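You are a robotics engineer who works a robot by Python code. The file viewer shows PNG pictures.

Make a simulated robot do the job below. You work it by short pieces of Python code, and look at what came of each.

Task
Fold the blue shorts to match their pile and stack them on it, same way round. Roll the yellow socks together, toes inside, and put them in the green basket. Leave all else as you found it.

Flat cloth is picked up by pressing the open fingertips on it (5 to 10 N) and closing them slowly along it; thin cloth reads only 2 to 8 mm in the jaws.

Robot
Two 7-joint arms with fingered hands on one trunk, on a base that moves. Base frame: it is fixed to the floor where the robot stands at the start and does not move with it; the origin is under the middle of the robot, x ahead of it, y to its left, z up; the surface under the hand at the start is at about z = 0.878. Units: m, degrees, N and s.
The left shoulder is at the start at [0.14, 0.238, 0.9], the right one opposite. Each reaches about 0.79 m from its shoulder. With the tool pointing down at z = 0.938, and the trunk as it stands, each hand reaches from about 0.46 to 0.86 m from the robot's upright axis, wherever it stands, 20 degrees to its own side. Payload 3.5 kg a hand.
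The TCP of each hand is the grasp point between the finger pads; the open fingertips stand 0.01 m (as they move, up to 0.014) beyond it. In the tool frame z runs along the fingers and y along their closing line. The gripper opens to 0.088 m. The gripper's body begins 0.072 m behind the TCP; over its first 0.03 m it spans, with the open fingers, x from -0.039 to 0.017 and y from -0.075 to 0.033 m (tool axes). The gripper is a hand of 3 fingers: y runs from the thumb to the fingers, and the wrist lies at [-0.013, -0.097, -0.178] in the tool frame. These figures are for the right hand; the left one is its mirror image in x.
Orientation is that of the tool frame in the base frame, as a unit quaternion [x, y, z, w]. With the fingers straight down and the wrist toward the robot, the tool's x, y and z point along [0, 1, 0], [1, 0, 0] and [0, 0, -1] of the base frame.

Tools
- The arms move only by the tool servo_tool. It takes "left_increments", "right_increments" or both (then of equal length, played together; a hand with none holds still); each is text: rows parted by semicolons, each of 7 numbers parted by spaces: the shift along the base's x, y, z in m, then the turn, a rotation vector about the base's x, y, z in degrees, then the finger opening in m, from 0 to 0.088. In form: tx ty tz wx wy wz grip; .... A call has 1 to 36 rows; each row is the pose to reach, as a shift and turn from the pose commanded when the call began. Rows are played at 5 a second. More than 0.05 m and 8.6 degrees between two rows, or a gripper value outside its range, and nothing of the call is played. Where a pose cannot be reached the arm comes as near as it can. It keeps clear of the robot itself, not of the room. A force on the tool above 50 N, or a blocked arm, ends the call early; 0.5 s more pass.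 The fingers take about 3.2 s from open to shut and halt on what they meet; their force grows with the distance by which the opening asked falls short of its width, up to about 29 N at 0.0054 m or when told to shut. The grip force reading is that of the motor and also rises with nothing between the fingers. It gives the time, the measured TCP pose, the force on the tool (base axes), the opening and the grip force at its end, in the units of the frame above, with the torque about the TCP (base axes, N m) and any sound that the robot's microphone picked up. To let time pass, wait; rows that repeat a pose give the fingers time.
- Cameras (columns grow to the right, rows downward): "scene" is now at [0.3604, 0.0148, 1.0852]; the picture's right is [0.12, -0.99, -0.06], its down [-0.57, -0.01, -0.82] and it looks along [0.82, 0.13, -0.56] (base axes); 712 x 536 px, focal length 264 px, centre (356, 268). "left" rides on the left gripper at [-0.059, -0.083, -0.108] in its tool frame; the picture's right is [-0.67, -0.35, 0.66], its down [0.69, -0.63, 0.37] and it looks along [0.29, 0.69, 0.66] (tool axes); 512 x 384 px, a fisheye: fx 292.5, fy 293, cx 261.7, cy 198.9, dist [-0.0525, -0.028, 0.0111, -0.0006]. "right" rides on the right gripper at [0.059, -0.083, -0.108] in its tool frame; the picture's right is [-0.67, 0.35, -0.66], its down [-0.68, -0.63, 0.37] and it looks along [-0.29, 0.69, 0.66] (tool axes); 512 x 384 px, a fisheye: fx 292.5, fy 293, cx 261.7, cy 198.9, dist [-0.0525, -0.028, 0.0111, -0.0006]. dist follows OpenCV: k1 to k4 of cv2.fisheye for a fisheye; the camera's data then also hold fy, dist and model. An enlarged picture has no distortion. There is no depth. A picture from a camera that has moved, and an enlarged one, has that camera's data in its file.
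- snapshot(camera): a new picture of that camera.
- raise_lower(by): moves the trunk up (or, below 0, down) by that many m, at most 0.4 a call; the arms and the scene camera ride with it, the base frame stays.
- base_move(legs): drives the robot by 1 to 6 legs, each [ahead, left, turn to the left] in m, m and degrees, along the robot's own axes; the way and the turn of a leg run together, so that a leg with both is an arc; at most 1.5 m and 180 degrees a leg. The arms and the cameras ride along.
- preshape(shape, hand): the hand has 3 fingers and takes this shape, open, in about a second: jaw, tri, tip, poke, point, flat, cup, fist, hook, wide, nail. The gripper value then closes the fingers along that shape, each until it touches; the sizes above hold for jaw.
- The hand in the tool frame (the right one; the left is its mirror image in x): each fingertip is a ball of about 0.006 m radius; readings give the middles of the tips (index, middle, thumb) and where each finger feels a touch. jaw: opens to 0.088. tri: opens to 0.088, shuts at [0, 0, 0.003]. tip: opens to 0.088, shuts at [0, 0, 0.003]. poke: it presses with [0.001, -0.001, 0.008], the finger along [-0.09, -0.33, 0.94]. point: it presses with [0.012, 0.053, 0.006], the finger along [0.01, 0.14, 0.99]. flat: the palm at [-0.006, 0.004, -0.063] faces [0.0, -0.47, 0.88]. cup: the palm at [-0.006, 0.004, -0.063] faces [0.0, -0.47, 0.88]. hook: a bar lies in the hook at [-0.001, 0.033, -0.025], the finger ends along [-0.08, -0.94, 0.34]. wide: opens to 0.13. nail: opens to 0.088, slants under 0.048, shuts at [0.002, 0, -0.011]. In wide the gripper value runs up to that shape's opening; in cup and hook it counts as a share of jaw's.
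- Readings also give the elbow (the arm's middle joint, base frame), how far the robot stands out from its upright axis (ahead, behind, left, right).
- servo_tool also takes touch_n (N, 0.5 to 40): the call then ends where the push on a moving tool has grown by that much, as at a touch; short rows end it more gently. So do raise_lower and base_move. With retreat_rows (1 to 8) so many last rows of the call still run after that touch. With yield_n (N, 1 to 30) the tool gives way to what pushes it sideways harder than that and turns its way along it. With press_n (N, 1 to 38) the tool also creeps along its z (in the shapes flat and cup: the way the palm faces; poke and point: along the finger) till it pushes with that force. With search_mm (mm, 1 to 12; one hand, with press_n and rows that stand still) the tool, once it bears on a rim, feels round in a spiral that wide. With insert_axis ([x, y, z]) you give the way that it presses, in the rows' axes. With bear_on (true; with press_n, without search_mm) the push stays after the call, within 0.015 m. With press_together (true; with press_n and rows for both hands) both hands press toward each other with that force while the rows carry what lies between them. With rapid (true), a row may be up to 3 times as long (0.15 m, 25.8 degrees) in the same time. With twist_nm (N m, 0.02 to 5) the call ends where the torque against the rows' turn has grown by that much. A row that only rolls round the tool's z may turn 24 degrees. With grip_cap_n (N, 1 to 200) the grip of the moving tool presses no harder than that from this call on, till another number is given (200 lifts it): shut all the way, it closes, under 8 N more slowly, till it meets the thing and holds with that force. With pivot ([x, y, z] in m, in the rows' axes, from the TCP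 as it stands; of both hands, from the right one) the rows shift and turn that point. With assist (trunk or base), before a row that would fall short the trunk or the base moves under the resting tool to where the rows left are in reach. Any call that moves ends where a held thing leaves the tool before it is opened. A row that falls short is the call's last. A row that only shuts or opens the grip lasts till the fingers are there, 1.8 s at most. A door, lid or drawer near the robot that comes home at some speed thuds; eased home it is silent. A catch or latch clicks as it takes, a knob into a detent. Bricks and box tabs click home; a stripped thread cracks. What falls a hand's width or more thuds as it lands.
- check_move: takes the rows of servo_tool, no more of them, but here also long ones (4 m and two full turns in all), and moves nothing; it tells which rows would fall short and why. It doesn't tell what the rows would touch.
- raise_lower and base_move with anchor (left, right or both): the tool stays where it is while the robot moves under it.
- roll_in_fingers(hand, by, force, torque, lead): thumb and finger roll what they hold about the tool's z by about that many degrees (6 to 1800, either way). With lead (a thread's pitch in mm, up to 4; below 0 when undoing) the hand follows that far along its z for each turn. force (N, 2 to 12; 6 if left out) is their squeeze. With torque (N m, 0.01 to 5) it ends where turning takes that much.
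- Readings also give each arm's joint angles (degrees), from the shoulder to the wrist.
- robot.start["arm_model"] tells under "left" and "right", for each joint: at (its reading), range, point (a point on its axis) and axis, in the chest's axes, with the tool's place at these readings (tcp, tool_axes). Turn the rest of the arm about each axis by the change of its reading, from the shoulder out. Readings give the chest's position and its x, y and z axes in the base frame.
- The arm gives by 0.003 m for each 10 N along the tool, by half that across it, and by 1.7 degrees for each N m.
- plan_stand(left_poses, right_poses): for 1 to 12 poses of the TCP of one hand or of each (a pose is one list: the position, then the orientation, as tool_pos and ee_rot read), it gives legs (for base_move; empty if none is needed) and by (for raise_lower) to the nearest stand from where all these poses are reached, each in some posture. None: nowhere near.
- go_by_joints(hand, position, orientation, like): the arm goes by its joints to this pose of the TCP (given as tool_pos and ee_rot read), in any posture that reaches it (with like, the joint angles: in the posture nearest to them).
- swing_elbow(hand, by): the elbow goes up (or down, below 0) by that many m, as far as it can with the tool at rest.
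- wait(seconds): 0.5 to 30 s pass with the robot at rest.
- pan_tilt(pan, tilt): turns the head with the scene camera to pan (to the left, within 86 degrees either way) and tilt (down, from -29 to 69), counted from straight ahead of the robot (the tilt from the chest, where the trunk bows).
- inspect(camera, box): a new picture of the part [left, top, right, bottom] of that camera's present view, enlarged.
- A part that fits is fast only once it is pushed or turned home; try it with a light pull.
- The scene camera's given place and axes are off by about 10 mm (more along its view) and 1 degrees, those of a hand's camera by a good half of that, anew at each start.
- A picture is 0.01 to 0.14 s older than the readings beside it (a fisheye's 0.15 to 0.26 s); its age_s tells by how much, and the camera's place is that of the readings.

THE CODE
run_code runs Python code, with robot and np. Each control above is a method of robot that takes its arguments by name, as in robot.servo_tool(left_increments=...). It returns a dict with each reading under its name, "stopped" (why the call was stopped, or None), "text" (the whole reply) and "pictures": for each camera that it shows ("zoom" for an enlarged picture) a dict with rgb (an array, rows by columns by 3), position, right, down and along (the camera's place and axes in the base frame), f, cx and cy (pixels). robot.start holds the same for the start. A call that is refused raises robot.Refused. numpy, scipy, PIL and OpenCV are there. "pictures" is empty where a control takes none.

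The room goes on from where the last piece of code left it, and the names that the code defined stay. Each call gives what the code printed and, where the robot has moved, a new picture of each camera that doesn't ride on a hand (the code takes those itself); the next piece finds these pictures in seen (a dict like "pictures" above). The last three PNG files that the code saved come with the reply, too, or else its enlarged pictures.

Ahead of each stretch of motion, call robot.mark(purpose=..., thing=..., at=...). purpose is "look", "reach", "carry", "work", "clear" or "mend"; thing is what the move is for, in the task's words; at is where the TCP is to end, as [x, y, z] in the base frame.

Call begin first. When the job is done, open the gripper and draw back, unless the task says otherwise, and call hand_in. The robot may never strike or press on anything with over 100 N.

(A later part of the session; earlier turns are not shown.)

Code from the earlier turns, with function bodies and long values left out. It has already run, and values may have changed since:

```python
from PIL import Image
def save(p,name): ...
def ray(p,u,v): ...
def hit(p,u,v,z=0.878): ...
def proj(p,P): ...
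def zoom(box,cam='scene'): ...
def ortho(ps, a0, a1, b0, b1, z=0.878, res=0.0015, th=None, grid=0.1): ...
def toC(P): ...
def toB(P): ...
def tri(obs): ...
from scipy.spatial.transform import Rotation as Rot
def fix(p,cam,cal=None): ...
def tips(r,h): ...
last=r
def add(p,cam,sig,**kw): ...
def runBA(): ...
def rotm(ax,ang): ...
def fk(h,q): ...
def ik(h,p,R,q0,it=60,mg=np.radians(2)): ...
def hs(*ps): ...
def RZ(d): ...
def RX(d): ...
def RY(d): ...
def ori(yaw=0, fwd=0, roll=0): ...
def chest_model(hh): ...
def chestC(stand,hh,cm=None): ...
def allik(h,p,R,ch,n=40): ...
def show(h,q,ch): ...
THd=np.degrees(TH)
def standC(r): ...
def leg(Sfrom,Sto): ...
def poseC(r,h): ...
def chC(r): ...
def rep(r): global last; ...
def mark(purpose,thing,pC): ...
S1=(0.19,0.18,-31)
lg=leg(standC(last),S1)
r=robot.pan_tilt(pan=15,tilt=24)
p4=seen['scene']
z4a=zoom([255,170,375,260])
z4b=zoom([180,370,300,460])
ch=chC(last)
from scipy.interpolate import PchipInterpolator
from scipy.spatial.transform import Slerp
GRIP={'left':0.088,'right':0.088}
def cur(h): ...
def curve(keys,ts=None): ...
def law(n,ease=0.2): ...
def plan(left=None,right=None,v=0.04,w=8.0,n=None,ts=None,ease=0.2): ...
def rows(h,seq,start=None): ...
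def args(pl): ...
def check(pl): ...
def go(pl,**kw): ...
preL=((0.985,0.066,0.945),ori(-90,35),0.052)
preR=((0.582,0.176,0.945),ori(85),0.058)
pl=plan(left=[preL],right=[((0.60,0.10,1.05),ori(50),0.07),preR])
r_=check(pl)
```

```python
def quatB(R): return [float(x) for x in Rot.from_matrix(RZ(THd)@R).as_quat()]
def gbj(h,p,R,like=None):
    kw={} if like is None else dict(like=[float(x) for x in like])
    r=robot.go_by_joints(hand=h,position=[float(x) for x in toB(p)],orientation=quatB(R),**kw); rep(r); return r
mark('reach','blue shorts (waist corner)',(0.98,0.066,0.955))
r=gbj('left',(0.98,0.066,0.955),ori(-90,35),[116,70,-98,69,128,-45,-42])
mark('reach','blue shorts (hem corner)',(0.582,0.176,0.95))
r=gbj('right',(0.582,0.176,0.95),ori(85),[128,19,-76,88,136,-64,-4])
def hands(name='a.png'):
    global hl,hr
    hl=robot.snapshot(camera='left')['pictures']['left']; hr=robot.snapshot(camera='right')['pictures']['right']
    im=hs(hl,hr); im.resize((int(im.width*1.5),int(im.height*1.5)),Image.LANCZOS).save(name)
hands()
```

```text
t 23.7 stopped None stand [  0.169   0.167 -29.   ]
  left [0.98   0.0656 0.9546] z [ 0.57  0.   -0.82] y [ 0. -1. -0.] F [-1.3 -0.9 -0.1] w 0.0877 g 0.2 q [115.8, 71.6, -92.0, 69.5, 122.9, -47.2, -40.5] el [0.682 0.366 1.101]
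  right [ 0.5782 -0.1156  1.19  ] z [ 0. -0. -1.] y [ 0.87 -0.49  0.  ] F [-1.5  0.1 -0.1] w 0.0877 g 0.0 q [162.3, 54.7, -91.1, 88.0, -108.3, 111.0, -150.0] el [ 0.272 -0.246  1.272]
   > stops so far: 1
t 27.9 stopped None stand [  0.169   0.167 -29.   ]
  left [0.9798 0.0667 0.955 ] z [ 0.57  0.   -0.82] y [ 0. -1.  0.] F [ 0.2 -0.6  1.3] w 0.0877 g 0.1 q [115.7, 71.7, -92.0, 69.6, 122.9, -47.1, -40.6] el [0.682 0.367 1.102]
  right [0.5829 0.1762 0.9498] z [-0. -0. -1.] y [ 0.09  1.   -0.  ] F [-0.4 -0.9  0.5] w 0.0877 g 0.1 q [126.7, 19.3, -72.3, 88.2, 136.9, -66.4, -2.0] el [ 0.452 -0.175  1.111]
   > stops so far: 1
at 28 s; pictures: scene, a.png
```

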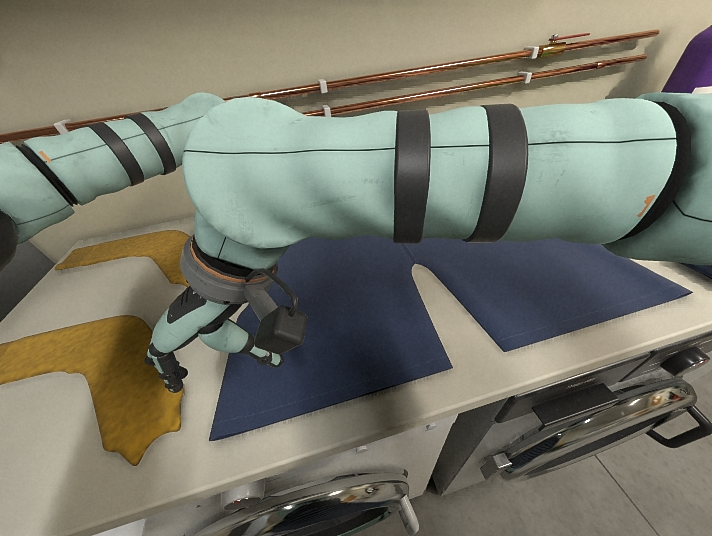

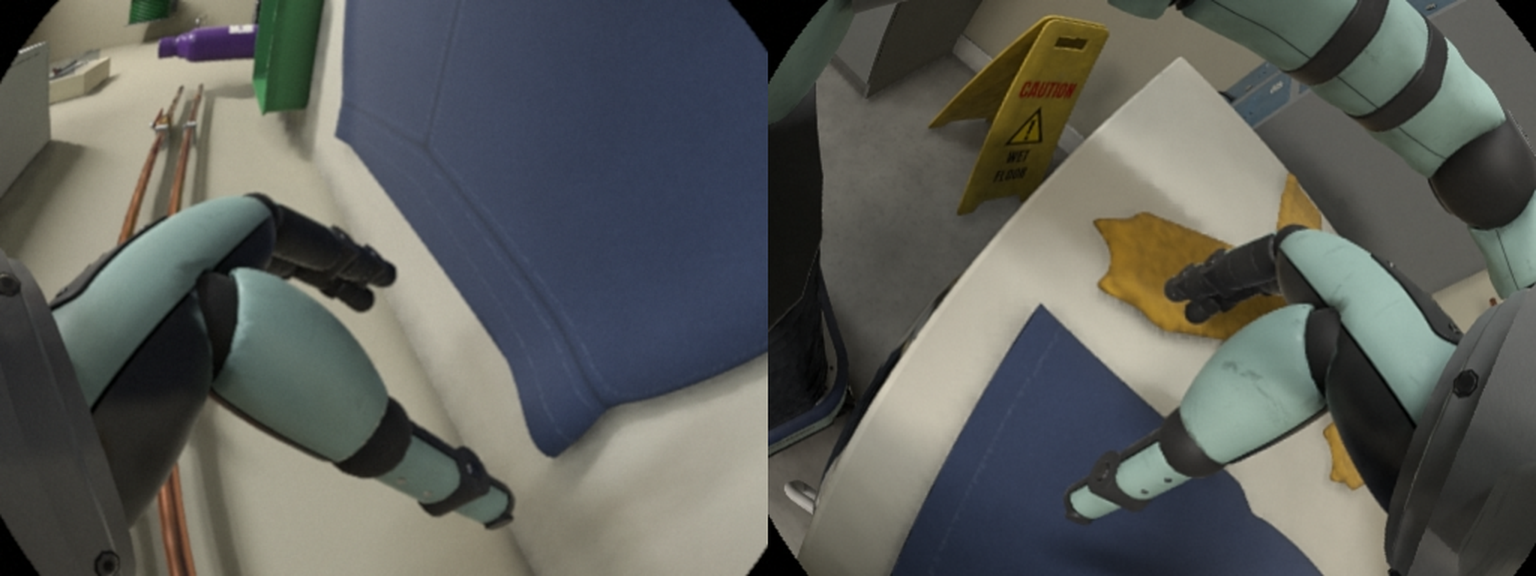

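```python
HL,HR=fix(hl,'left'),fix(hr,'right')
print('L tips proj',proj(HL,tips(last,'left'))*1.5); print('R tips proj',proj(HR,tips(last,'right'))*1.5+[768,0])
print('waist seam lower',toC(hit(HL,607/1.5,407/1.5,0.884)),'corner',toC(hit(HL,552/1.5,457/1.5,0.888)),'top edge',toC(hit(HL,505/1.5,352/1.5,0.882)),'centre',toC(hit(HL,428/1.5,146/1.5,0.882)))
print('hem corner',toC(hit(HR,(1041-768)/1.5,303/1.5,0.883)),'seam',toC(hit(HR,(1160-768)/1.5,412/1.5,0.883)))
a=ortho([HL],0.88,1.1,-0.12,0.2,z=0.882,res=0.0005,grid=0.02); b=ortho([HR],0.48,0.70,0.0,0.32,z=0.882,res=0.0005,grid=0.02)
Image.fromarray(np.hstack([a[:440,:640],b[:440,:640]])).save('a.png')
```

```text
L tips proj [[381.1818 282.9035]
 [360.2037 305.1904]
 [483.8992 504.7377]]
R tips proj [[1182.3919  279.2169]
 [1199.8924  302.9595]
 [1086.4864  489.3378]]
waist seam lower [0.9819 0.0988 0.884 ] corner [1.0225 0.0946 0.888 ] top edge [1.0159 0.0333 0.882 ] centre [ 0.9568 -0.0962  0.882 ]
hem corner [0.5488 0.2151 0.883 ] seam [0.6372 0.2064 0.883 ]
at 28 s; pictures: a.png
```

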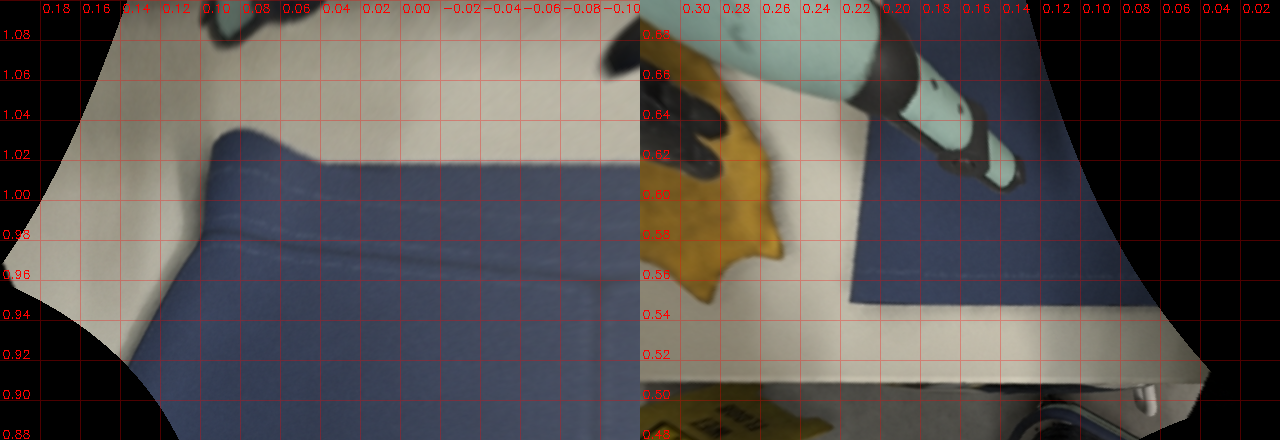

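```python
pkL=((0.99,0.074,0.899),ori(-90,35,-4),0.05); pkR=((0.582,0.175,0.900),ori(85),0.056)
pl=plan(left=[pkL],right=[pkR],n=8); check(pl)
mark('reach','blue shorts (left waist and hem corners)',pkL[0])
r=go(pl)
def still(hs_,n,g=None): return {h:[(cur(h)[0],cur(h)[1],GRIP[h] if g is None else g)]*n for h in hs_}
try:
    r=go(still(['left','right'],4),press_n=6,insert_axis=[0,0,-1])
except robot.Refused as e:
    print('refused',e); r=go(still(['left','right'],4),press_n=6)
print(toC(tips(last,'left')),toC(tips(last,'right')))
hands()
```

```text
8 rows: every row is in reach
left fingertips at the last pose, as now bent (base frame): [[0.965, 0.209, 0.898], [0.977, 0.21, 0.905], [0.95, 0.307, 0.895]]
right fingertips at the last pose, as now bent (base frame): [[0.528, 0.329, 0.898], [0.542, 0.331, 0.897], [0.543, 0.231, 0.899]]
t 30.6 stopped None stand [  0.169   0.167 -29.   ]
  left [0.9904 0.0736 0.8989] z [ 0.57 -0.05 -0.82] y [ 0.   -1.    0.06] F [-0.1  0.   2.4] w 0.0486 g 0.0 q [106.3, 72.2, -88.6, 70.2, 122.0, -37.5, -47.2] el [0.688 0.376 1.07 ]
  right [0.5811 0.1749 0.9001] z [ 0. -0. -1.] y [ 0.08  1.   -0.  ] F [-0.2 -0.1  1.4] w 0.057 g 0.0 q [121.6, 18.3, -75.2, 91.3, 129.9, -61.8, -2.8] el [ 0.458 -0.181  1.082]
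   > left joints allow a turn about the tool's z of: [50.0, -10.0]
   > right joints allow a turn about the tool's z of: [60.0, -50.0]
   > stops so far: 1
t 31.9 stopped None stand [  0.169   0.167 -29.   ]
  left [0.9902 0.0736 0.8954] z [ 0.57 -0.05 -0.82] y [ 0.   -1.    0.06] F [ 0.6 -0.1  2.1] w 0.0486 g 0.0 q [105.9, 72.1, -88.5, 70.3, 121.7, -37.0, -47.2] el [0.688 0.376 1.068]
  right [0.5807 0.1753 0.8964] z [-0. -0. -1.] y [ 0.08  1.   -0.  ] F [ 0.  -0.3  0.8] w 0.057 g 0.1 q [121.3, 18.2, -75.5, 91.5, 129.3, -61.4, -2.8] el [ 0.458 -0.18   1.08 ]
   > left joints allow a turn about the tool's z of: [50.0, -10.0]
   > right joints allow a turn about the tool's z of: [60.0, -50.0]
   > stops so far: 1
[[0.989  0.0422 0.8913]
 [0.999  0.0429 0.9007]
 [0.9913 0.1043 0.8928]] [[0.5791 0.2093 0.8923]
 [0.5925 0.2085 0.8934]
 [0.578  0.1408 0.8933]]
at 32 s; pictures: scene, a.png
```

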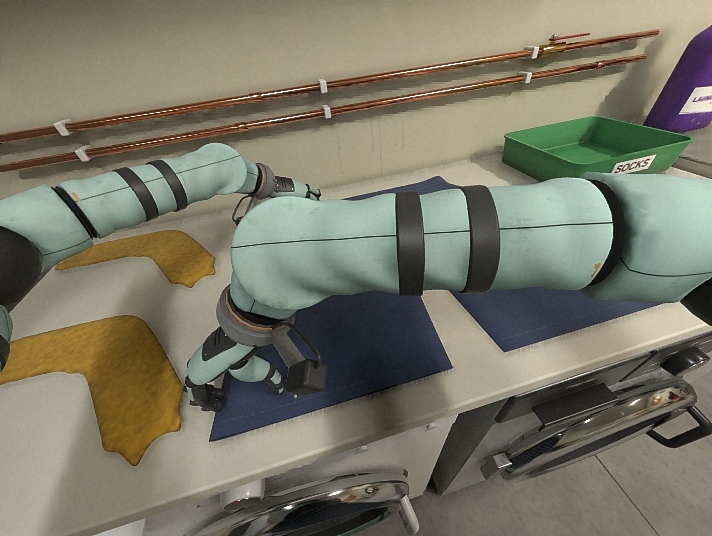

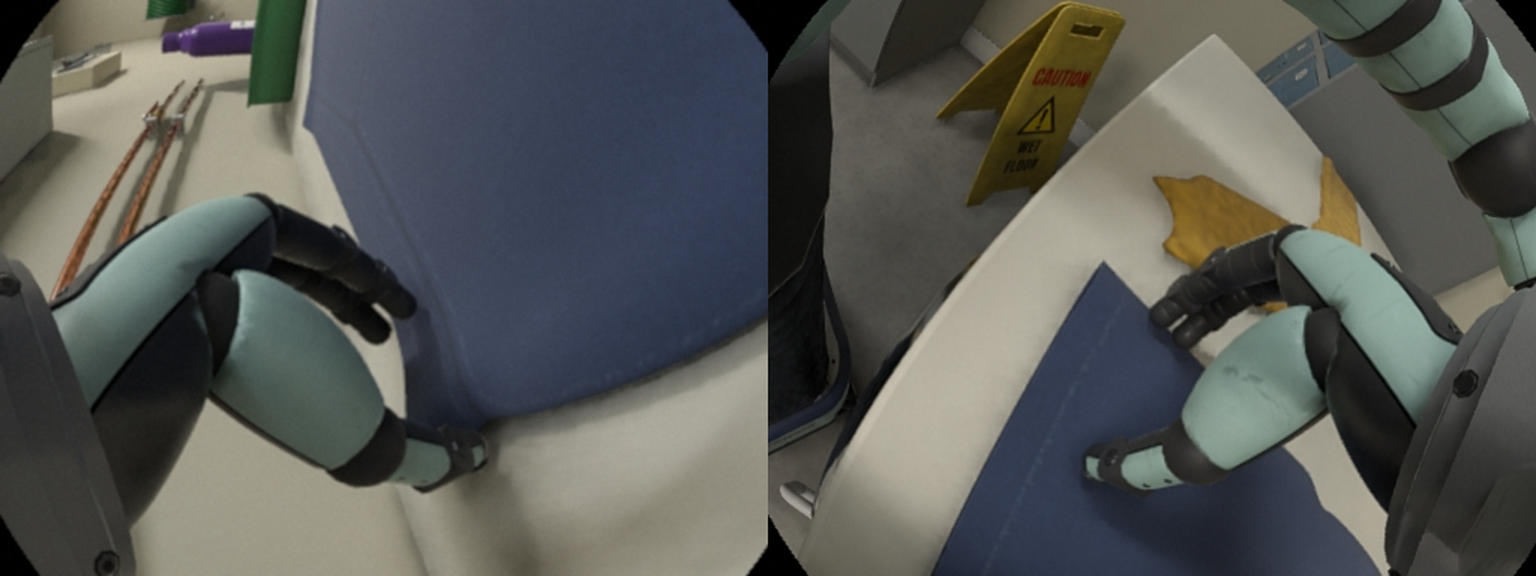

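```python
r=go(still(['left','right'],10),press_n=6,insert_axis=[0,0,-1])
print(toC(tips(last,'left')),toC(tips(last,'right')))
print(r['text'])
hands()
```

```text
t 34.4 stopped None stand [  0.169   0.167 -29.   ]
  left [0.9897 0.073  0.8887] z [ 0.57 -0.06 -0.82] y [-0.   -1.    0.07] F [-0.1 -1.2  5. ] w 0.0491 g 0.1 q [104.3, 71.9, -87.5, 70.0, 122.5, -36.3, -49.0] el [0.688 0.377 1.063]
  right [0.581  0.175  0.8893] z [ 0. -0. -1.] y [ 0.08  1.   -0.  ] F [-0.4 -0.1  5.8] w 0.057 g 0.1 q [120.4, 17.9, -75.9, 91.6, 128.2, -60.8, -3.0] el [ 0.459 -0.181  1.075]
   > left_touch: [-, -, [-0.0031, -0.0341, 0.0095]]
   > left joints allow a turn about the tool's z of: [50.0, -10.0]
   > right joints allow a turn about the tool's z of: [70.0, -50.0]
   > stops so far: 1
[[0.9882 0.0417 0.8848]
 [0.9982 0.0423 0.8942]
 [0.991  0.1037 0.8859]] [[0.5788 0.2085 0.8856]
 [0.5928 0.2083 0.8864]
 [0.5782 0.1405 0.8861]]
t: 34.4
left_tool_pos: [0.9585, 0.2572, 0.8887]
left_ee_rot: [0.949, 0.098, 0.301, 0.006]
left_force: [0.1, -1.2, 5.0]
left_mean force: [0.13, -0.77, 3.2]
left_moment: [0.14, 0.12, 0.0]
left_width: 0.0491
left_gripper_force: 0.1
left_shape: jaw
left_fingertips: [[-0.0046, 0.031, 0.0042], [0.009, 0.031, 0.0022], [0.0006, -0.0308, 0.0012]]
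left_touch: [-, -, [-0.0031, -0.0341, 0.0095]]
left_joint angles: [104.3, 71.9, -87.5, 70.0, 122.5, -36.3, -49.0]
left_elbow: [0.605, 0.499, 1.063]
right_tool_pos: [0.5379, 0.2808, 0.8893]
right_ee_rot: [-0.052, 0.999, 0.0, 0.001]
right_force: [-0.4, -0.2, 5.8]
right_mean force: [-0.2, -0.14, 2.53]
right_moment: [-0.07, -0.13, 0.1]
right_width: 0.057
right_gripper_force: 0.1
right_shape: jaw
right_fingertips: [[0.005, 0.0332, 0.0037], [-0.009, 0.0341, 0.0029], [-0.0001, -0.0346, 0.0032]]
right_joint angles: [120.4, 17.9, -75.9, 91.6, 128.2, -60.8, -3.0]
right_elbow: [0.485, -0.0921, 1.075]
left joints allow a turn about the tool's z of: [50.0, -10.0]
right joints allow a turn about the tool's z of: [70.0, -50.0]
trunk travel left (down, up): [-0.101, 0.354]
robot x, y, heading: [0.1352, 0.1957, -18.2]
stands out: [0.79, 0.26, 0.51, 0.3]
chest position: [0.2029, 0.1719, 1.012]
chest axes: [[0.8986, -0.2964, -0.3235], [0.3131, 0.9497, -0.0004], [0.3073, -0.1009, 0.9462]]
head pan, tilt: [14.9, 24.0]
stops so far: 1
at 34 s; pictures: scene, a.png
```

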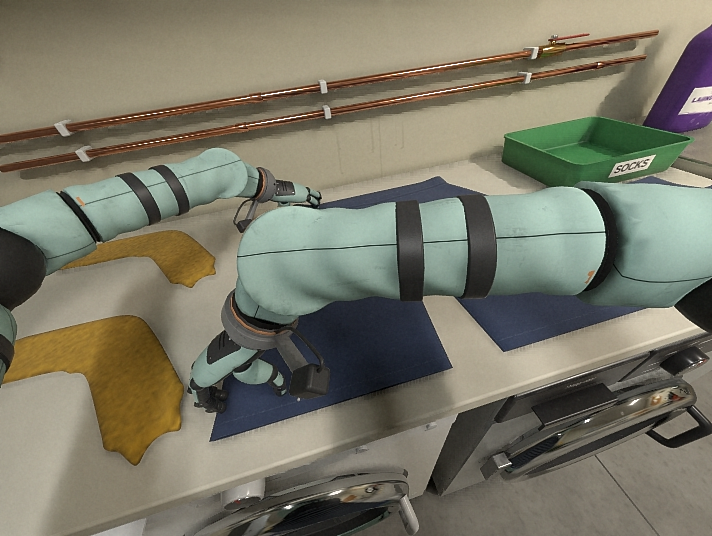

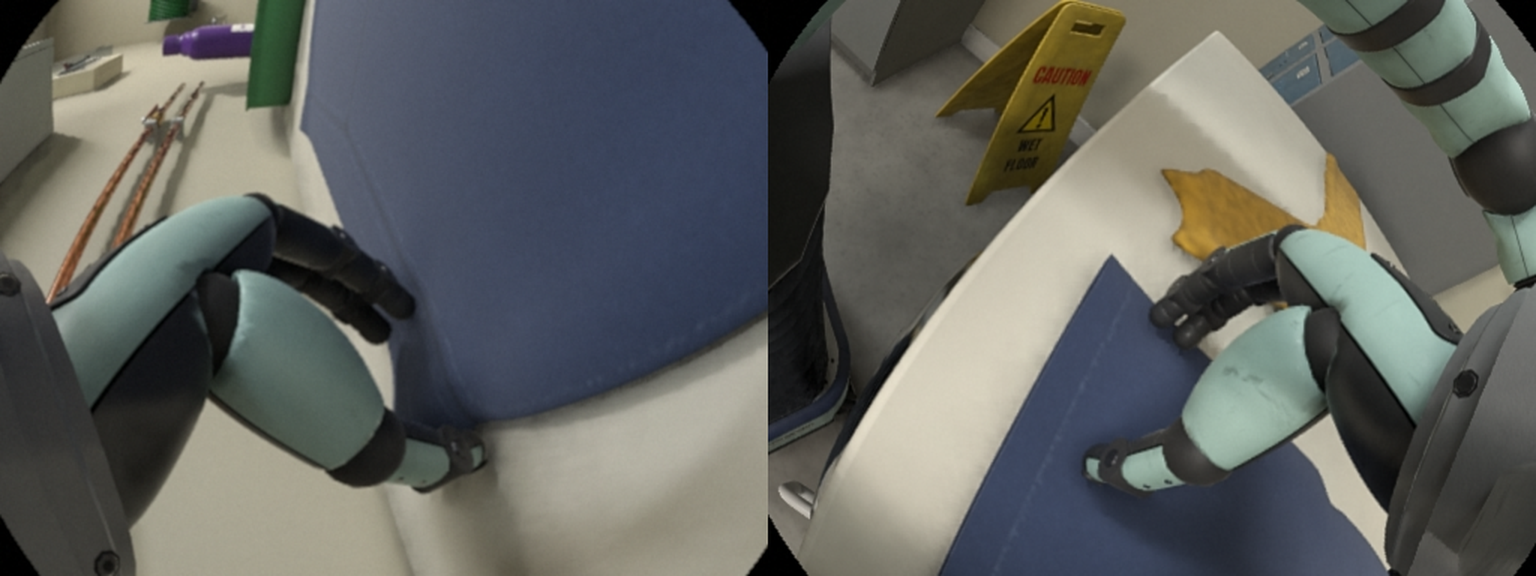

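```python
def closing(h,shift,n=13,extra=2,g1=0.0):
    p,R,g=cur(h); s=np.concatenate([np.arange(1,n+1)/n,np.ones(extra)])
    return [(p+np.array(shift)*k,R,g+(g1-g)*k) for k in s]
mark('reach','blue shorts (pinch the left seam)',(0.99,0.05,0.889))
r=go({'left':closing('left',(0,-0.023,0)),'right':closing('right',(-0.002,-0.026,0))},press_n=6,insert_axis=[0,0,-1])
print(toC(tips(last,'left')),toC(tips(last,'right')))
hands()
zl=zoom([200,150,400,330],'left'); zr=zoom([150,150,350,330],'right'); hs(zl,zr).save('b.png')
```

```text
t 37.9 stopped None stand [  0.169   0.167 -29.   ]
  left [0.9891 0.0504 0.8889] z [ 0.57 -0.06 -0.82] y [-0.   -1.    0.07] F [-3.2  0.5  4.2] w 0.0084 g 29.1 q [105.4, 68.6, -88.1, 68.0, 120.3, -36.0, -46.2] el [0.692 0.359 1.062]
  right [0.5787 0.1489 0.8882] z [ 0.    0.01 -1.  ] y [0.08 1.   0.01] F [1.8 2.  7.9] w 0.0073 g 29.2 q [118.3, 22.3, -75.4, 95.1, 128.6, -61.5, -4.2] el [ 0.452 -0.206  1.07 ]
   > left joints allow a turn about the tool's z of: [50.0, -10.0]
   > right joints allow a turn about the tool's z of: [80.0, -60.0]
   > stops so far: 1
[[0.9864 0.0403 0.8858]
 [0.9983 0.0406 0.8939]
 [0.9898 0.0512 0.8909]] [[0.5739 0.1575 0.8871]
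 [0.5892 0.1585 0.8866]
 [0.5799 0.1458 0.8879]]
at 38 s; pictures: scene, a.png, b.png
```

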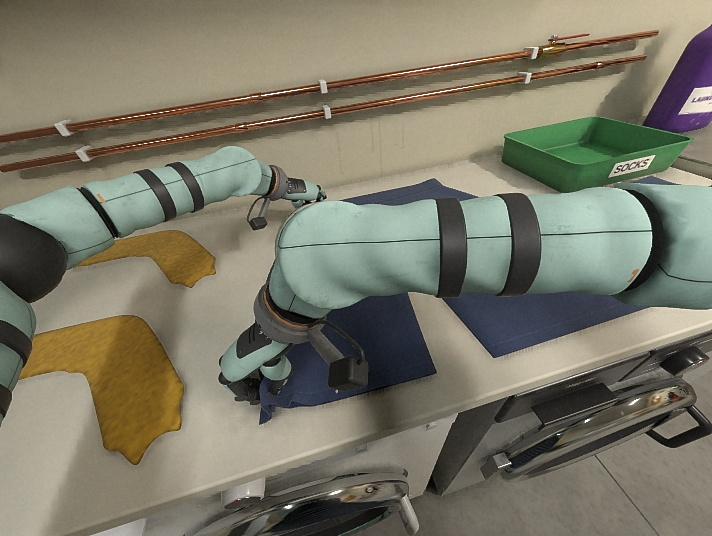

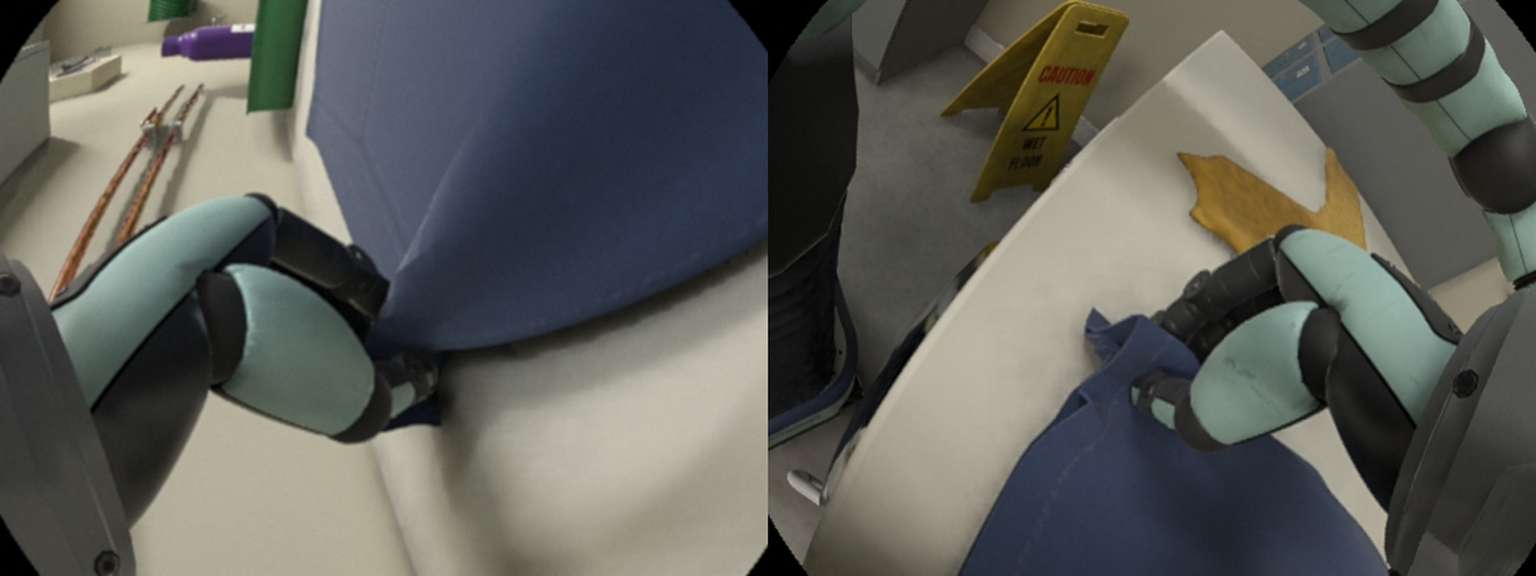

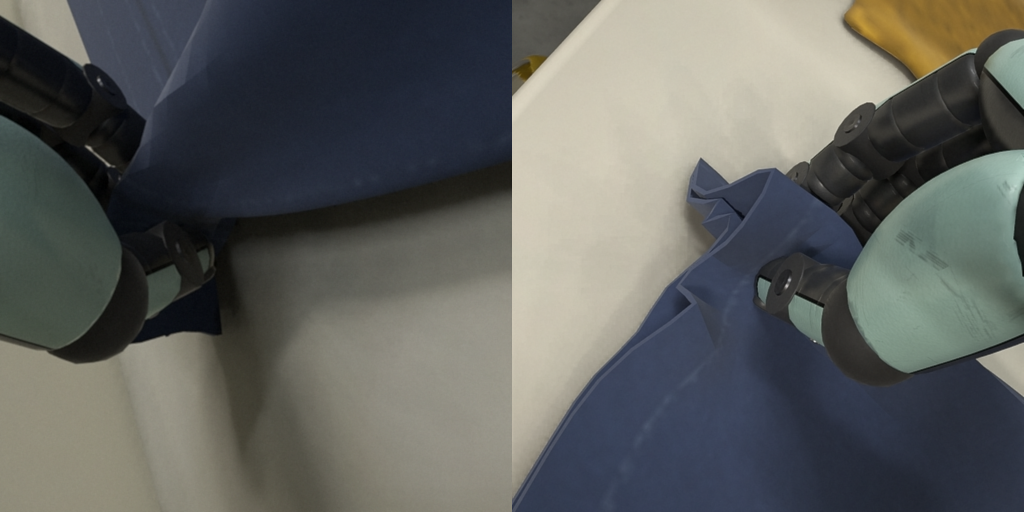

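```python
p5=seen['scene']; P5=fix(p5,'scene'); HL,HR=fix(hl,'left'),fix(hr,'right')
print('hemLi',toC(hit(P5,436,373,.882)),'hemRi',toC(hit(P5,494,357,.882)),'wR',toC(hit(P5,434,179,.892)), 'old wR',toC(hit(fix(p4,'scene'),438,176,.892)))
zl2=zoom([170,0,400,200],'left'); save(zl2,'b.png')
a=ortho([P5],0.45,1.12,-0.55,0.3,z=0.882,res=0.001,grid=0.05); b=ortho([HL,fix(zl2,'left')],0.45,1.12,-0.55,0.3,z=0.882,res=0.001,grid=0.05)
Image.fromarray(np.hstack([a,b])).save('a.png')
```

```text
hemLi [ 0.5457 -0.0431  0.882 ] hemRi [ 0.5431 -0.1181  0.882 ] wR [ 1.0063 -0.273   0.892 ] old wR [ 1.0177 -0.2899  0.892 ]
at 38 s; pictures: b.png, a.png
```

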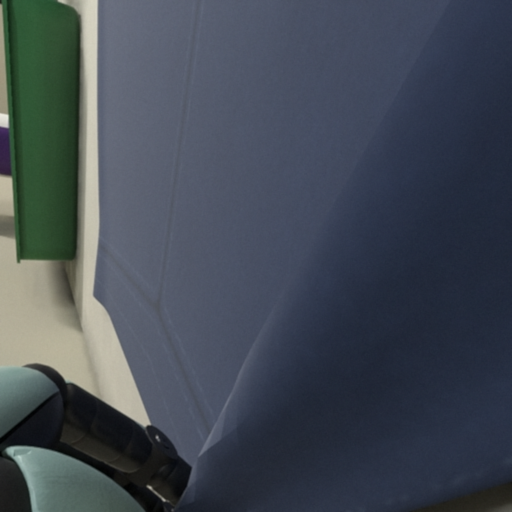

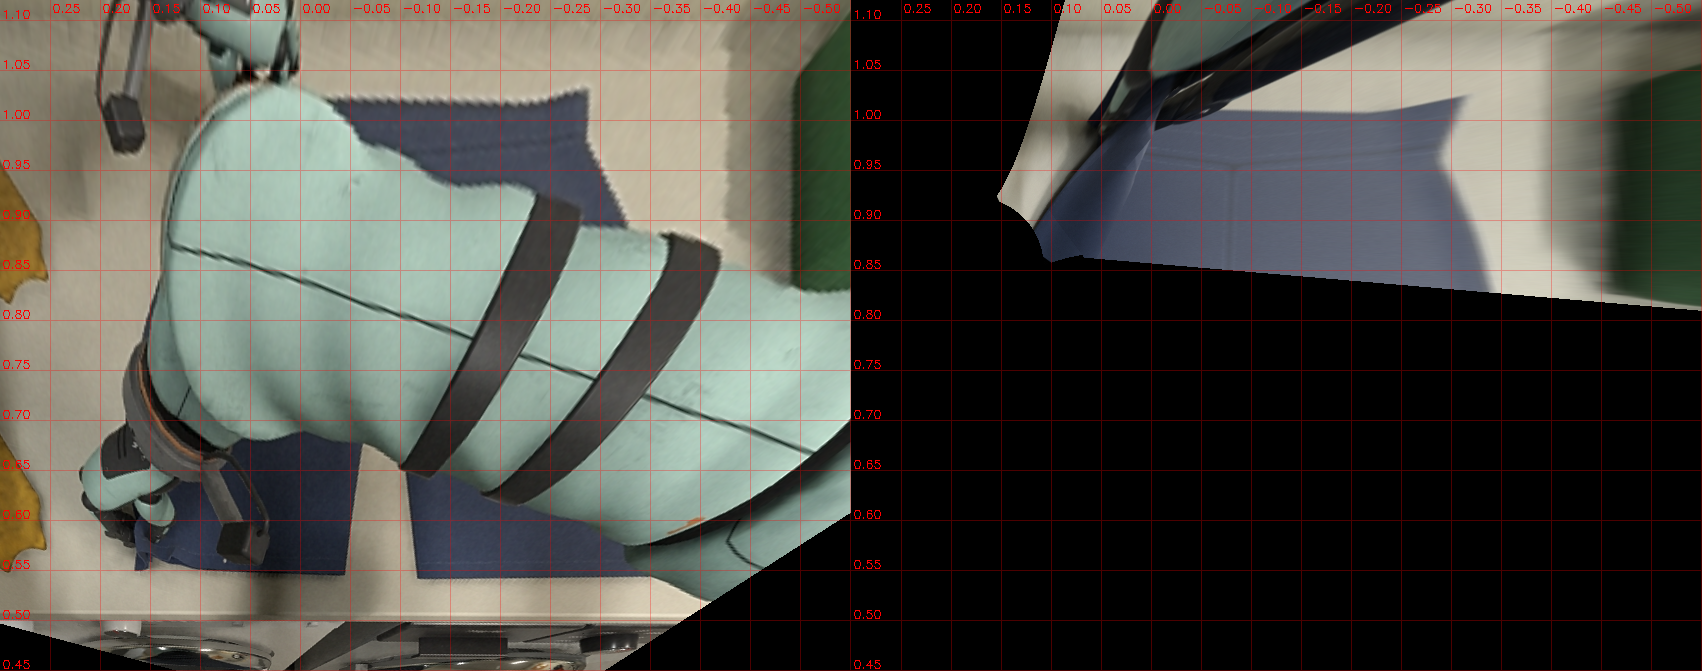

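```python
def xf(pose,Sfrom,Sto):
    p,R,g=pose; Rz=RZ(Sto[2]-Sfrom[2])
    return (np.array([Sto[0],Sto[1],0])+Rz@(np.array(p)-np.array([Sfrom[0],Sfrom[1],0])),Rz@R,g)
S1=standC(last); S2=np.array([0.172,-0.228,-18.0])
H1L=((0.980,0.018,0.952),ori(-90,42,3),0); H1R=((0.572,0.055,1.025),ori(83,0,5),0)
print('after drive',xf(H1L,S1,S2)[0],xf(H1R,S1,S2)[0])
FL=((0.987,-0.208,0.900),ori(-88,46,32),0); FR=((0.578,-0.306,0.900),ori(95,0,24),0)
pl=plan(left=[H1L,xf(FL,S2,S1)],right=[H1R,xf(FR,S2,S1)]); check(pl)
lg=leg(S1,S2); print(lg)
for s in np.linspace(0,1,7):
    w=np.radians(lg[2])*s; V=np.array([[np.sin(w),-(1-np.cos(w))],[1-np.cos(w),np.sin(w)]])/np.radians(lg[2])
    d=RZ(S1[2])[:2,:2]@V@np.array(lg[:2]); S=np.array([S1[0]+d[0],S1[1]+d[1],S1[2]+lg[2]*s])
    print(S.round(3),'corner',(S[:2]+RZ(S[2])[:2,:2]@[0.235,0.19]).round(3),'far',xf(H1L,S1,S)[0].round(3),'near',xf(H1R,S1,S)[0].round(3))
```

```text
after drive [ 0.9961 -0.2196  0.952 ] [ 0.5886 -0.2611  1.025 ]
12 rows: every row is in reach
left fingertips at the last pose, as now bent (base frame): [[0.95, 0.207, 0.89], [0.96, 0.202, 0.899], [0.952, 0.213, 0.901]]
right fingertips at the last pose, as now bent (base frame): [[0.535, 0.124, 0.898], [0.549, 0.127, 0.9], [0.542, 0.114, 0.896]]
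[0.1601, -0.3618, 11.0]
[  0.169   0.167 -29.   ] corner [0.467 0.219] far [0.98  0.018 0.952] near [0.572 0.055 1.025]
[  0.165   0.101 -27.167] corner [0.46  0.163] far [ 0.98  -0.022  0.952] near [0.571 0.002 1.025]
[  0.162   0.035 -25.333] corner [0.456 0.107] far [ 0.98  -0.061  0.952] near [ 0.571 -0.051  1.025]
[  0.161  -0.031 -23.5  ] corner [0.452 0.05 ] far [ 0.982 -0.101  0.952] near [ 0.573 -0.103  1.025]
[  0.163  -0.096 -21.667] corner [ 0.451 -0.007] far [ 0.986 -0.141  0.952] near [ 0.576 -0.156  1.025]
[  0.166  -0.162 -19.833] corner [ 0.452 -0.063] far [ 0.99  -0.18   0.952] near [ 0.582 -0.209  1.025]
[  0.172  -0.228 -18.   ] corner [ 0.454 -0.12 ] far [ 0.996 -0.22   0.952] near [ 0.589 -0.261  1.025]
at 38 s; pictures: scene
```

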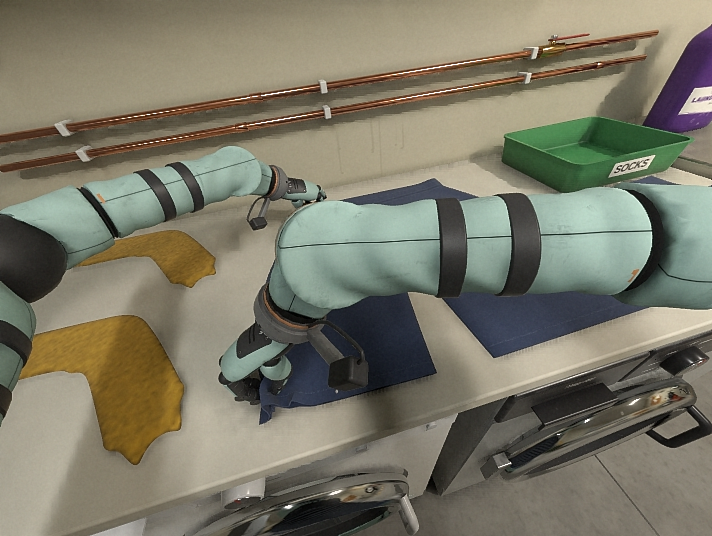

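```python
S2=np.array([0.172,-0.178,-18.0])
H1L=((0.981,0.016,0.955),ori(-90,42,3),0); H1R=((0.574,0.058,1.03),ori(83,0,5),0)
print('after drive',xf(H1L,S1,S2)[0],xf(H1R,S1,S2)[0])
pl=plan(left=[H1L,xf(FL,S2,S1)],right=[H1R,xf(FR,S2,S1)]); r_=check(pl)
if 'every row' in r_['text']:
    mark('work','blue shorts (fold the left half over)',H1L[0])
    pl=plan(left=[((0.986,0.040,0.925),ori(-90,38,0),0),H1L],right=[((0.577,0.118,0.96),ori(84,0,2),0),H1R],v=0.025)
    r=go(pl); hands()
```

```text
after drive [ 0.9975 -0.1714  0.955 ] [ 0.59   -0.2078  1.03  ]
13 rows: every row is in reach
left fingertips at the last pose, as now bent (base frame): [[0.95, 0.157, 0.89], [0.96, 0.152, 0.899], [0.952, 0.163, 0.901]]
right fingertips at the last pose, as now bent (base frame): [[0.534, 0.074, 0.898], [0.549, 0.077, 0.9], [0.542, 0.064, 0.896]]
t 40.7 stopped None stand [  0.169   0.167 -29.   ]
  left [0.9818 0.0156 0.9534] z [ 0.67  0.04 -0.74] y [ 0.   -1.   -0.05] F [-1.6  0.7 -0.5] w 0.0081 g 28.6 q [117.5, 64.6, -93.9, 69.0, 107.7, -43.2, -31.4] el [0.688 0.329 1.102]
  right [0.5744 0.0572 1.0271] z [-0.    0.08 -1.  ] y [0.12 0.99 0.08] F [-0.2 -0.2 -0.9] w 0.0054 g 29.6 q [123.6, 39.9, -64.5, 94.9, 151.2, -77.4, -5.7] el [ 0.4   -0.272  1.124]
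   > left joints allow a turn about the tool's z of: [40.0, -10.0]
   > right joints allow a turn about the tool's z of: [80.0, -30.0]
   > stops so far: 1
at 41 s; pictures: scene, a.png
```

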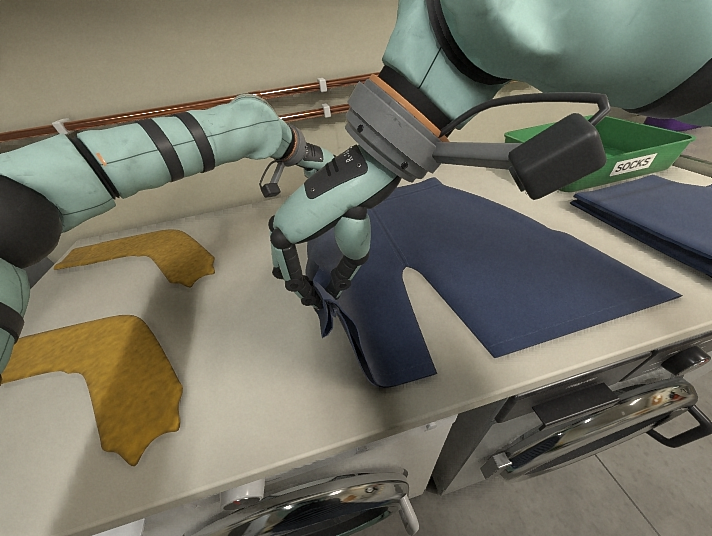

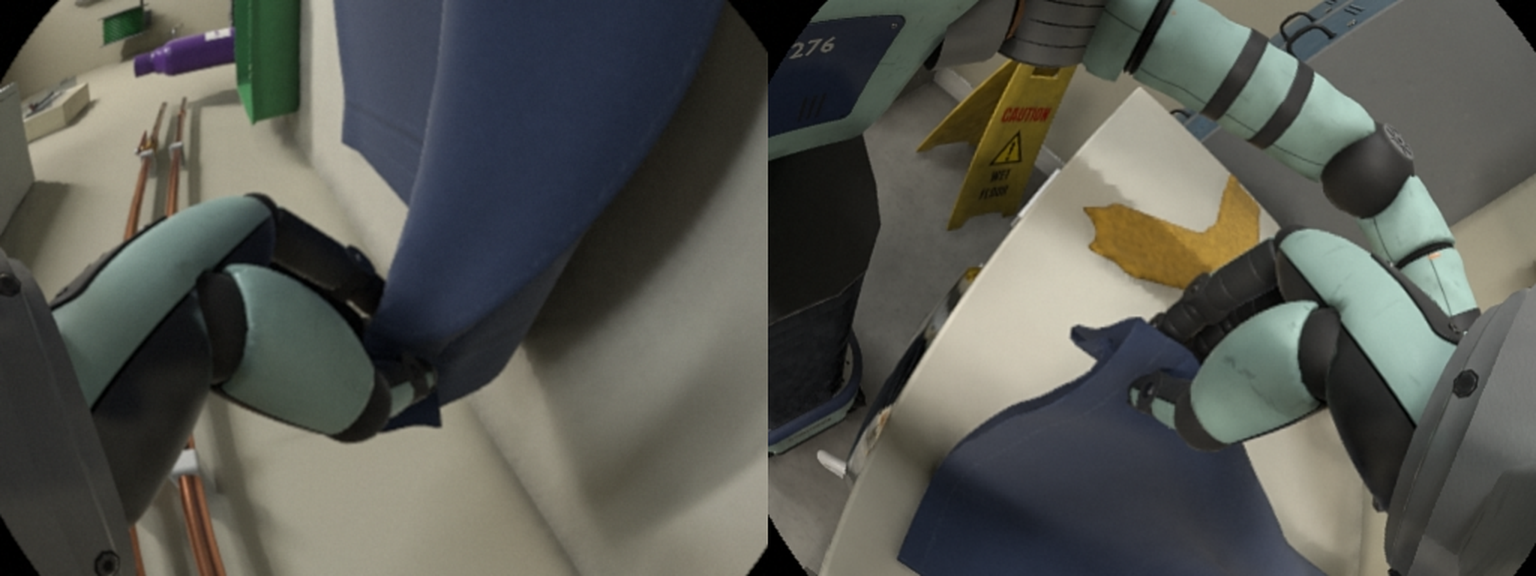

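```python
z=zoom([280,170,460,400]); save(z,'b.png')
mark('work','blue shorts (fold the left half over)',xf(cur('left'),standC(last),S2)[0])
r=robot.base_move(legs=[leg(standC(last),S2)]); rep(r); hands()
```

```text
t 43.4 stopped None stand [  0.17   -0.189 -18.1  ]
  left [ 0.9948 -0.1781  0.9528] z [ 0.65  0.17 -0.74] y [ 0.19 -0.98 -0.05] F [-3.8 -1.5  0.2] w 0.0081 g 28.8 q [117.4, 64.6, -93.8, 68.8, 107.7, -43.2, -31.6] el [0.646 0.073 1.102]
  right [ 0.5866 -0.2149  1.0271] z [-0.02  0.08 -1.  ] y [-0.07  0.99  0.08] F [ 0.6 -0.3 -0.1] w 0.0054 g 28.7 q [123.7, 39.9, -64.5, 94.8, 151.1, -77.4, -5.7] el [ 0.479 -0.571  1.124]
   > stops so far: 1
at 44 s; pictures: scene, b.png, a.png
```

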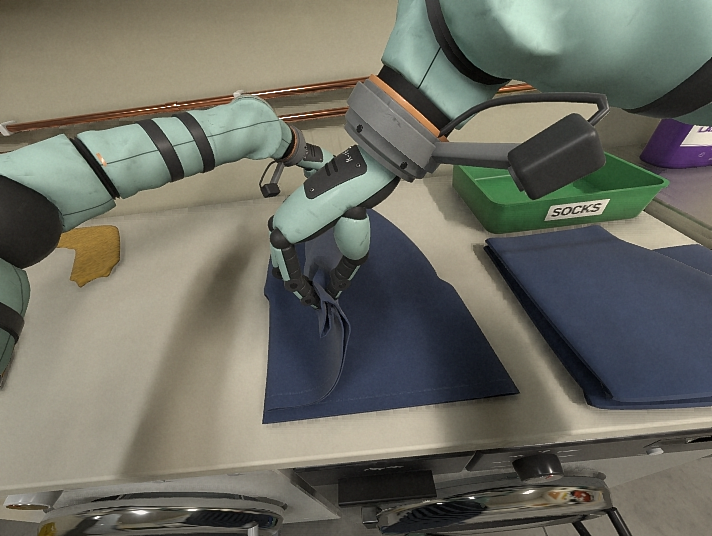

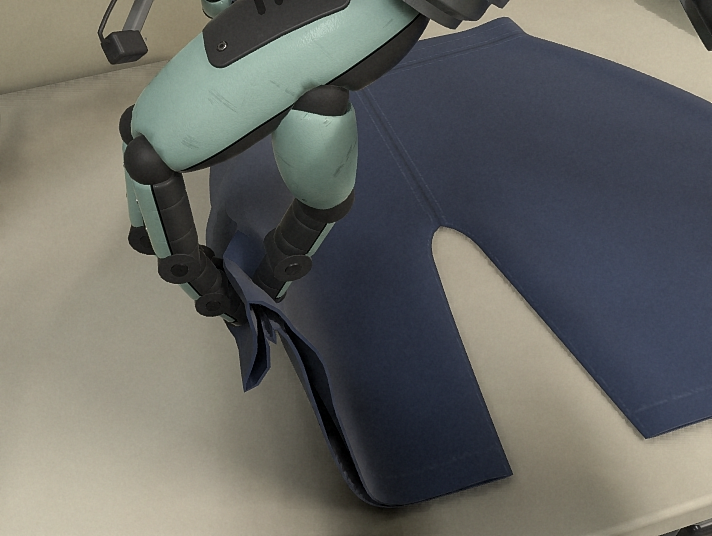

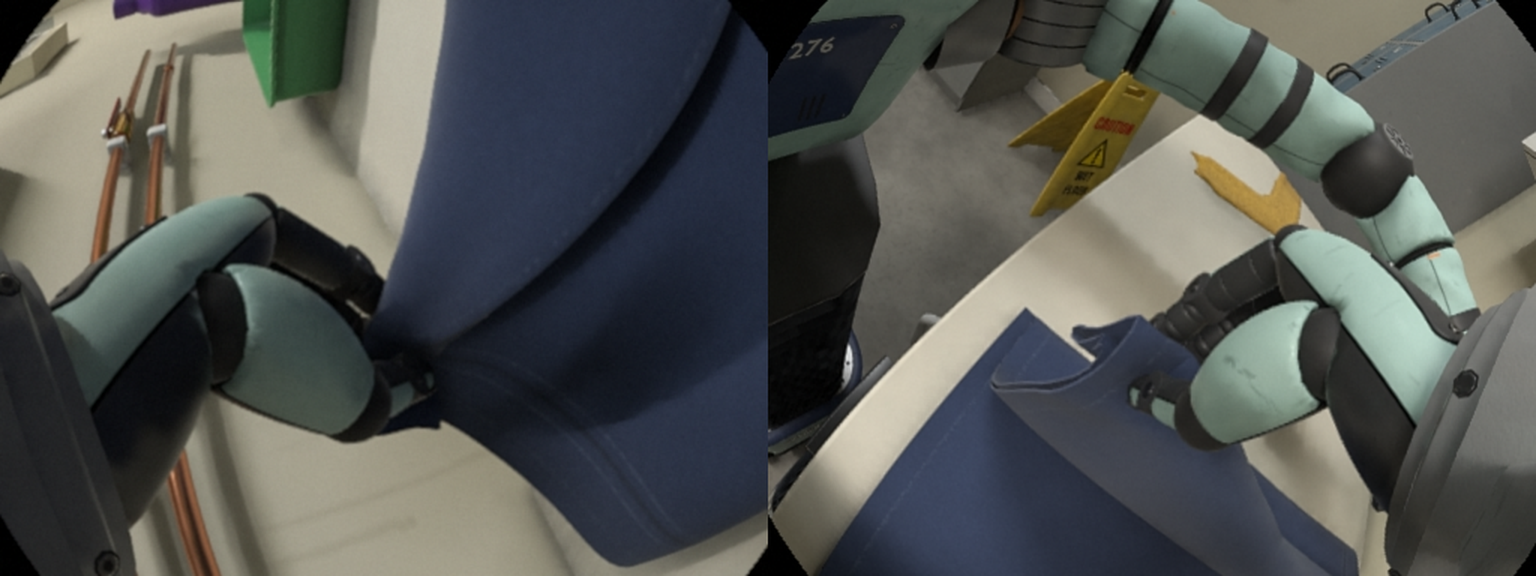

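```python
p6=seen['scene']; P6=fix(p6,'scene'); HL,HR=fix(hl,'left'),fix(hr,'right')
z=zoom([220,230,480,440]); save(z,'b.png')
zr=zoom([110,170,330,350],'right'); zl=zoom([230,150,512,384],'left'); hs(zl,zr).save('c.png')
X,e=tri([(P6,320,401),(HR,(993-768)/1.5,386/1.5)]); print('inner hem corner?',toC(X),e)
print('hemRi',toC(hit(P6,262,423,.882)),'hemRo',toC(hit(P6,519,393,.882)),'waist fold',toC(hit(HL,620/1.5,566/1.5,.885)))
a=ortho([P6],0.45,1.12,-0.55,0.1,z=0.882,res=0.001,grid=0.05); b=ortho([HL],0.45,1.12,-0.55,0.1,z=0.882,res=0.001,grid=0.05)
Image.fromarray(np.hstack([a,b])).save('a.png')
```

```text
inner hem corner? [ 0.5653 -0.1784  0.8671] [0.0012616194366493795, 0.0012616194366493738]
hemRi [ 0.5436 -0.1167  0.882 ] hemRo [ 0.5458 -0.3995  0.882 ] waist fold [ 1.0426 -0.0682  0.885 ]
at 44 s; pictures: b.png, c.png, a.png
```

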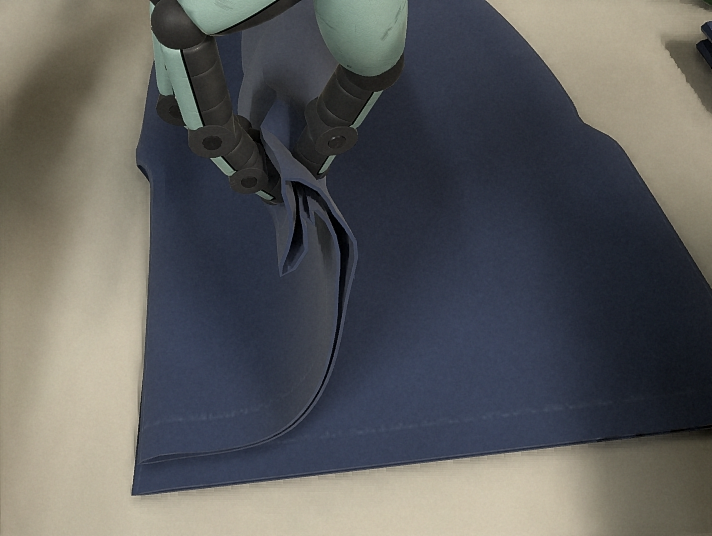

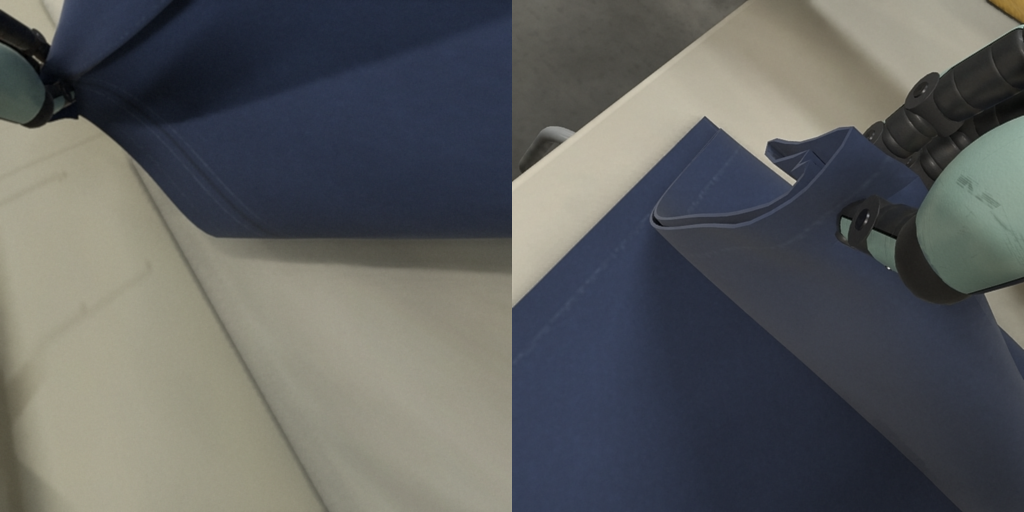

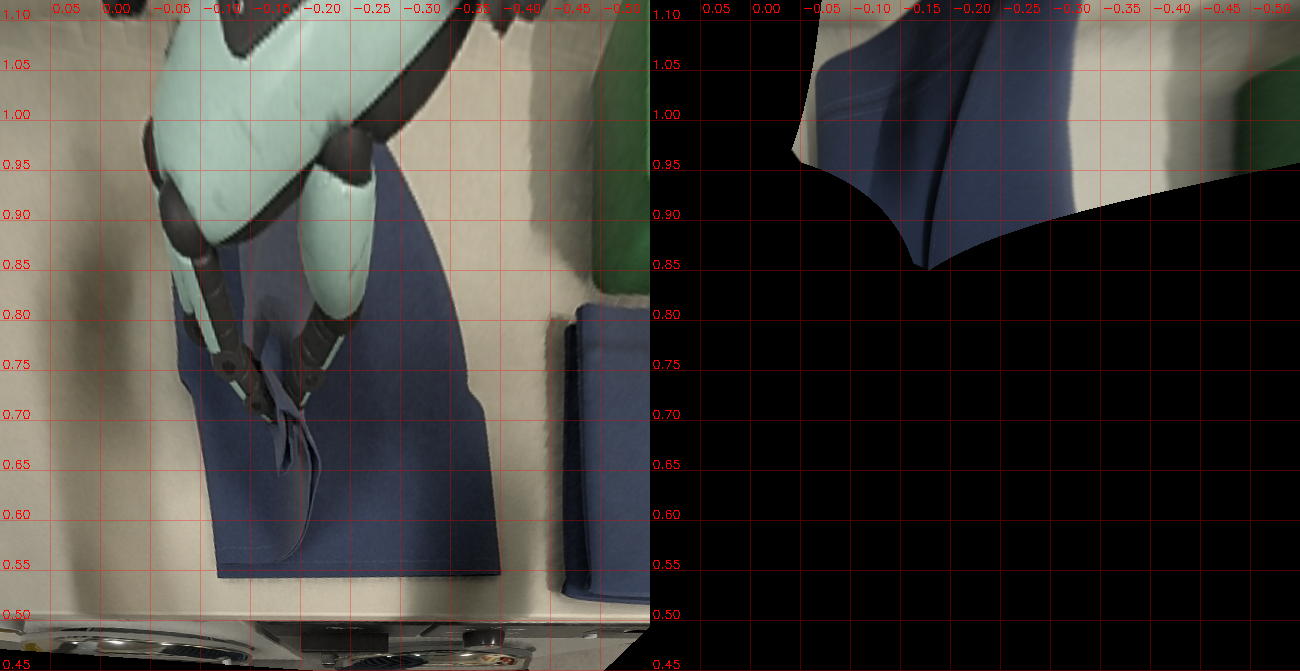

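```python
FL=((0.986,-0.207,0.904),ori(-88,46,32),0); FR=((0.576,-0.308,0.904),ori(95,0,24),0)
pl=plan(left=[((0.990,-0.195,0.935),ori(-85,45,16),0),FL],right=[((0.580,-0.275,0.965),ori(95,0,15),0),FR],v=0.02,w=4); r_=check(pl)
if 'every row' in r_['text']:
    mark('work','blue shorts (fold the left half over)',FL[0])
    r=go(pl); hands()
    z=zoom([230,150,560,440]); save(z,'b.png')
```

```text
10 rows: every row is in reach
left fingertips at the last pose, as now bent (base frame): [[1.006, -0.024, 0.895], [1.018, -0.029, 0.904], [1.007, -0.018, 0.906]]
right fingertips at the last pose, as now bent (base frame): [[0.616, -0.188, 0.904], [0.63, -0.182, 0.905], [0.626, -0.196, 0.903]]
t 46.2 stopped None stand [  0.17   -0.189 -18.   ]
  left [ 0.9855 -0.2067  0.9044] z [ 0.72  0.37 -0.59] y [ 0.02 -0.86 -0.51] F [-1.   0.4  2.6] w 0.0078 g 28.8 q [118.3, 52.3, -98.4, 63.2, 103.8, -58.2, -39.6] el [0.66  0.011 1.093]
  right [ 0.5755 -0.3077  0.9044] z [ 0.    0.4  -0.92] y [-0.08  0.91  0.4 ] F [1.5 0.1 0.6] w 0.0054 g 29.1 q [86.9, 56.0, -54.1, 112.8, 145.1, -62.9, -32.9] el [ 0.412 -0.683  0.978]
   > left joints allow a turn about the tool's z of: [40.0, -170.0]
   > right joints allow a turn about the tool's z of: [40.0, -40.0]
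   > stops so far: 1
at 47 s; pictures: scene, a.png, b.png
```

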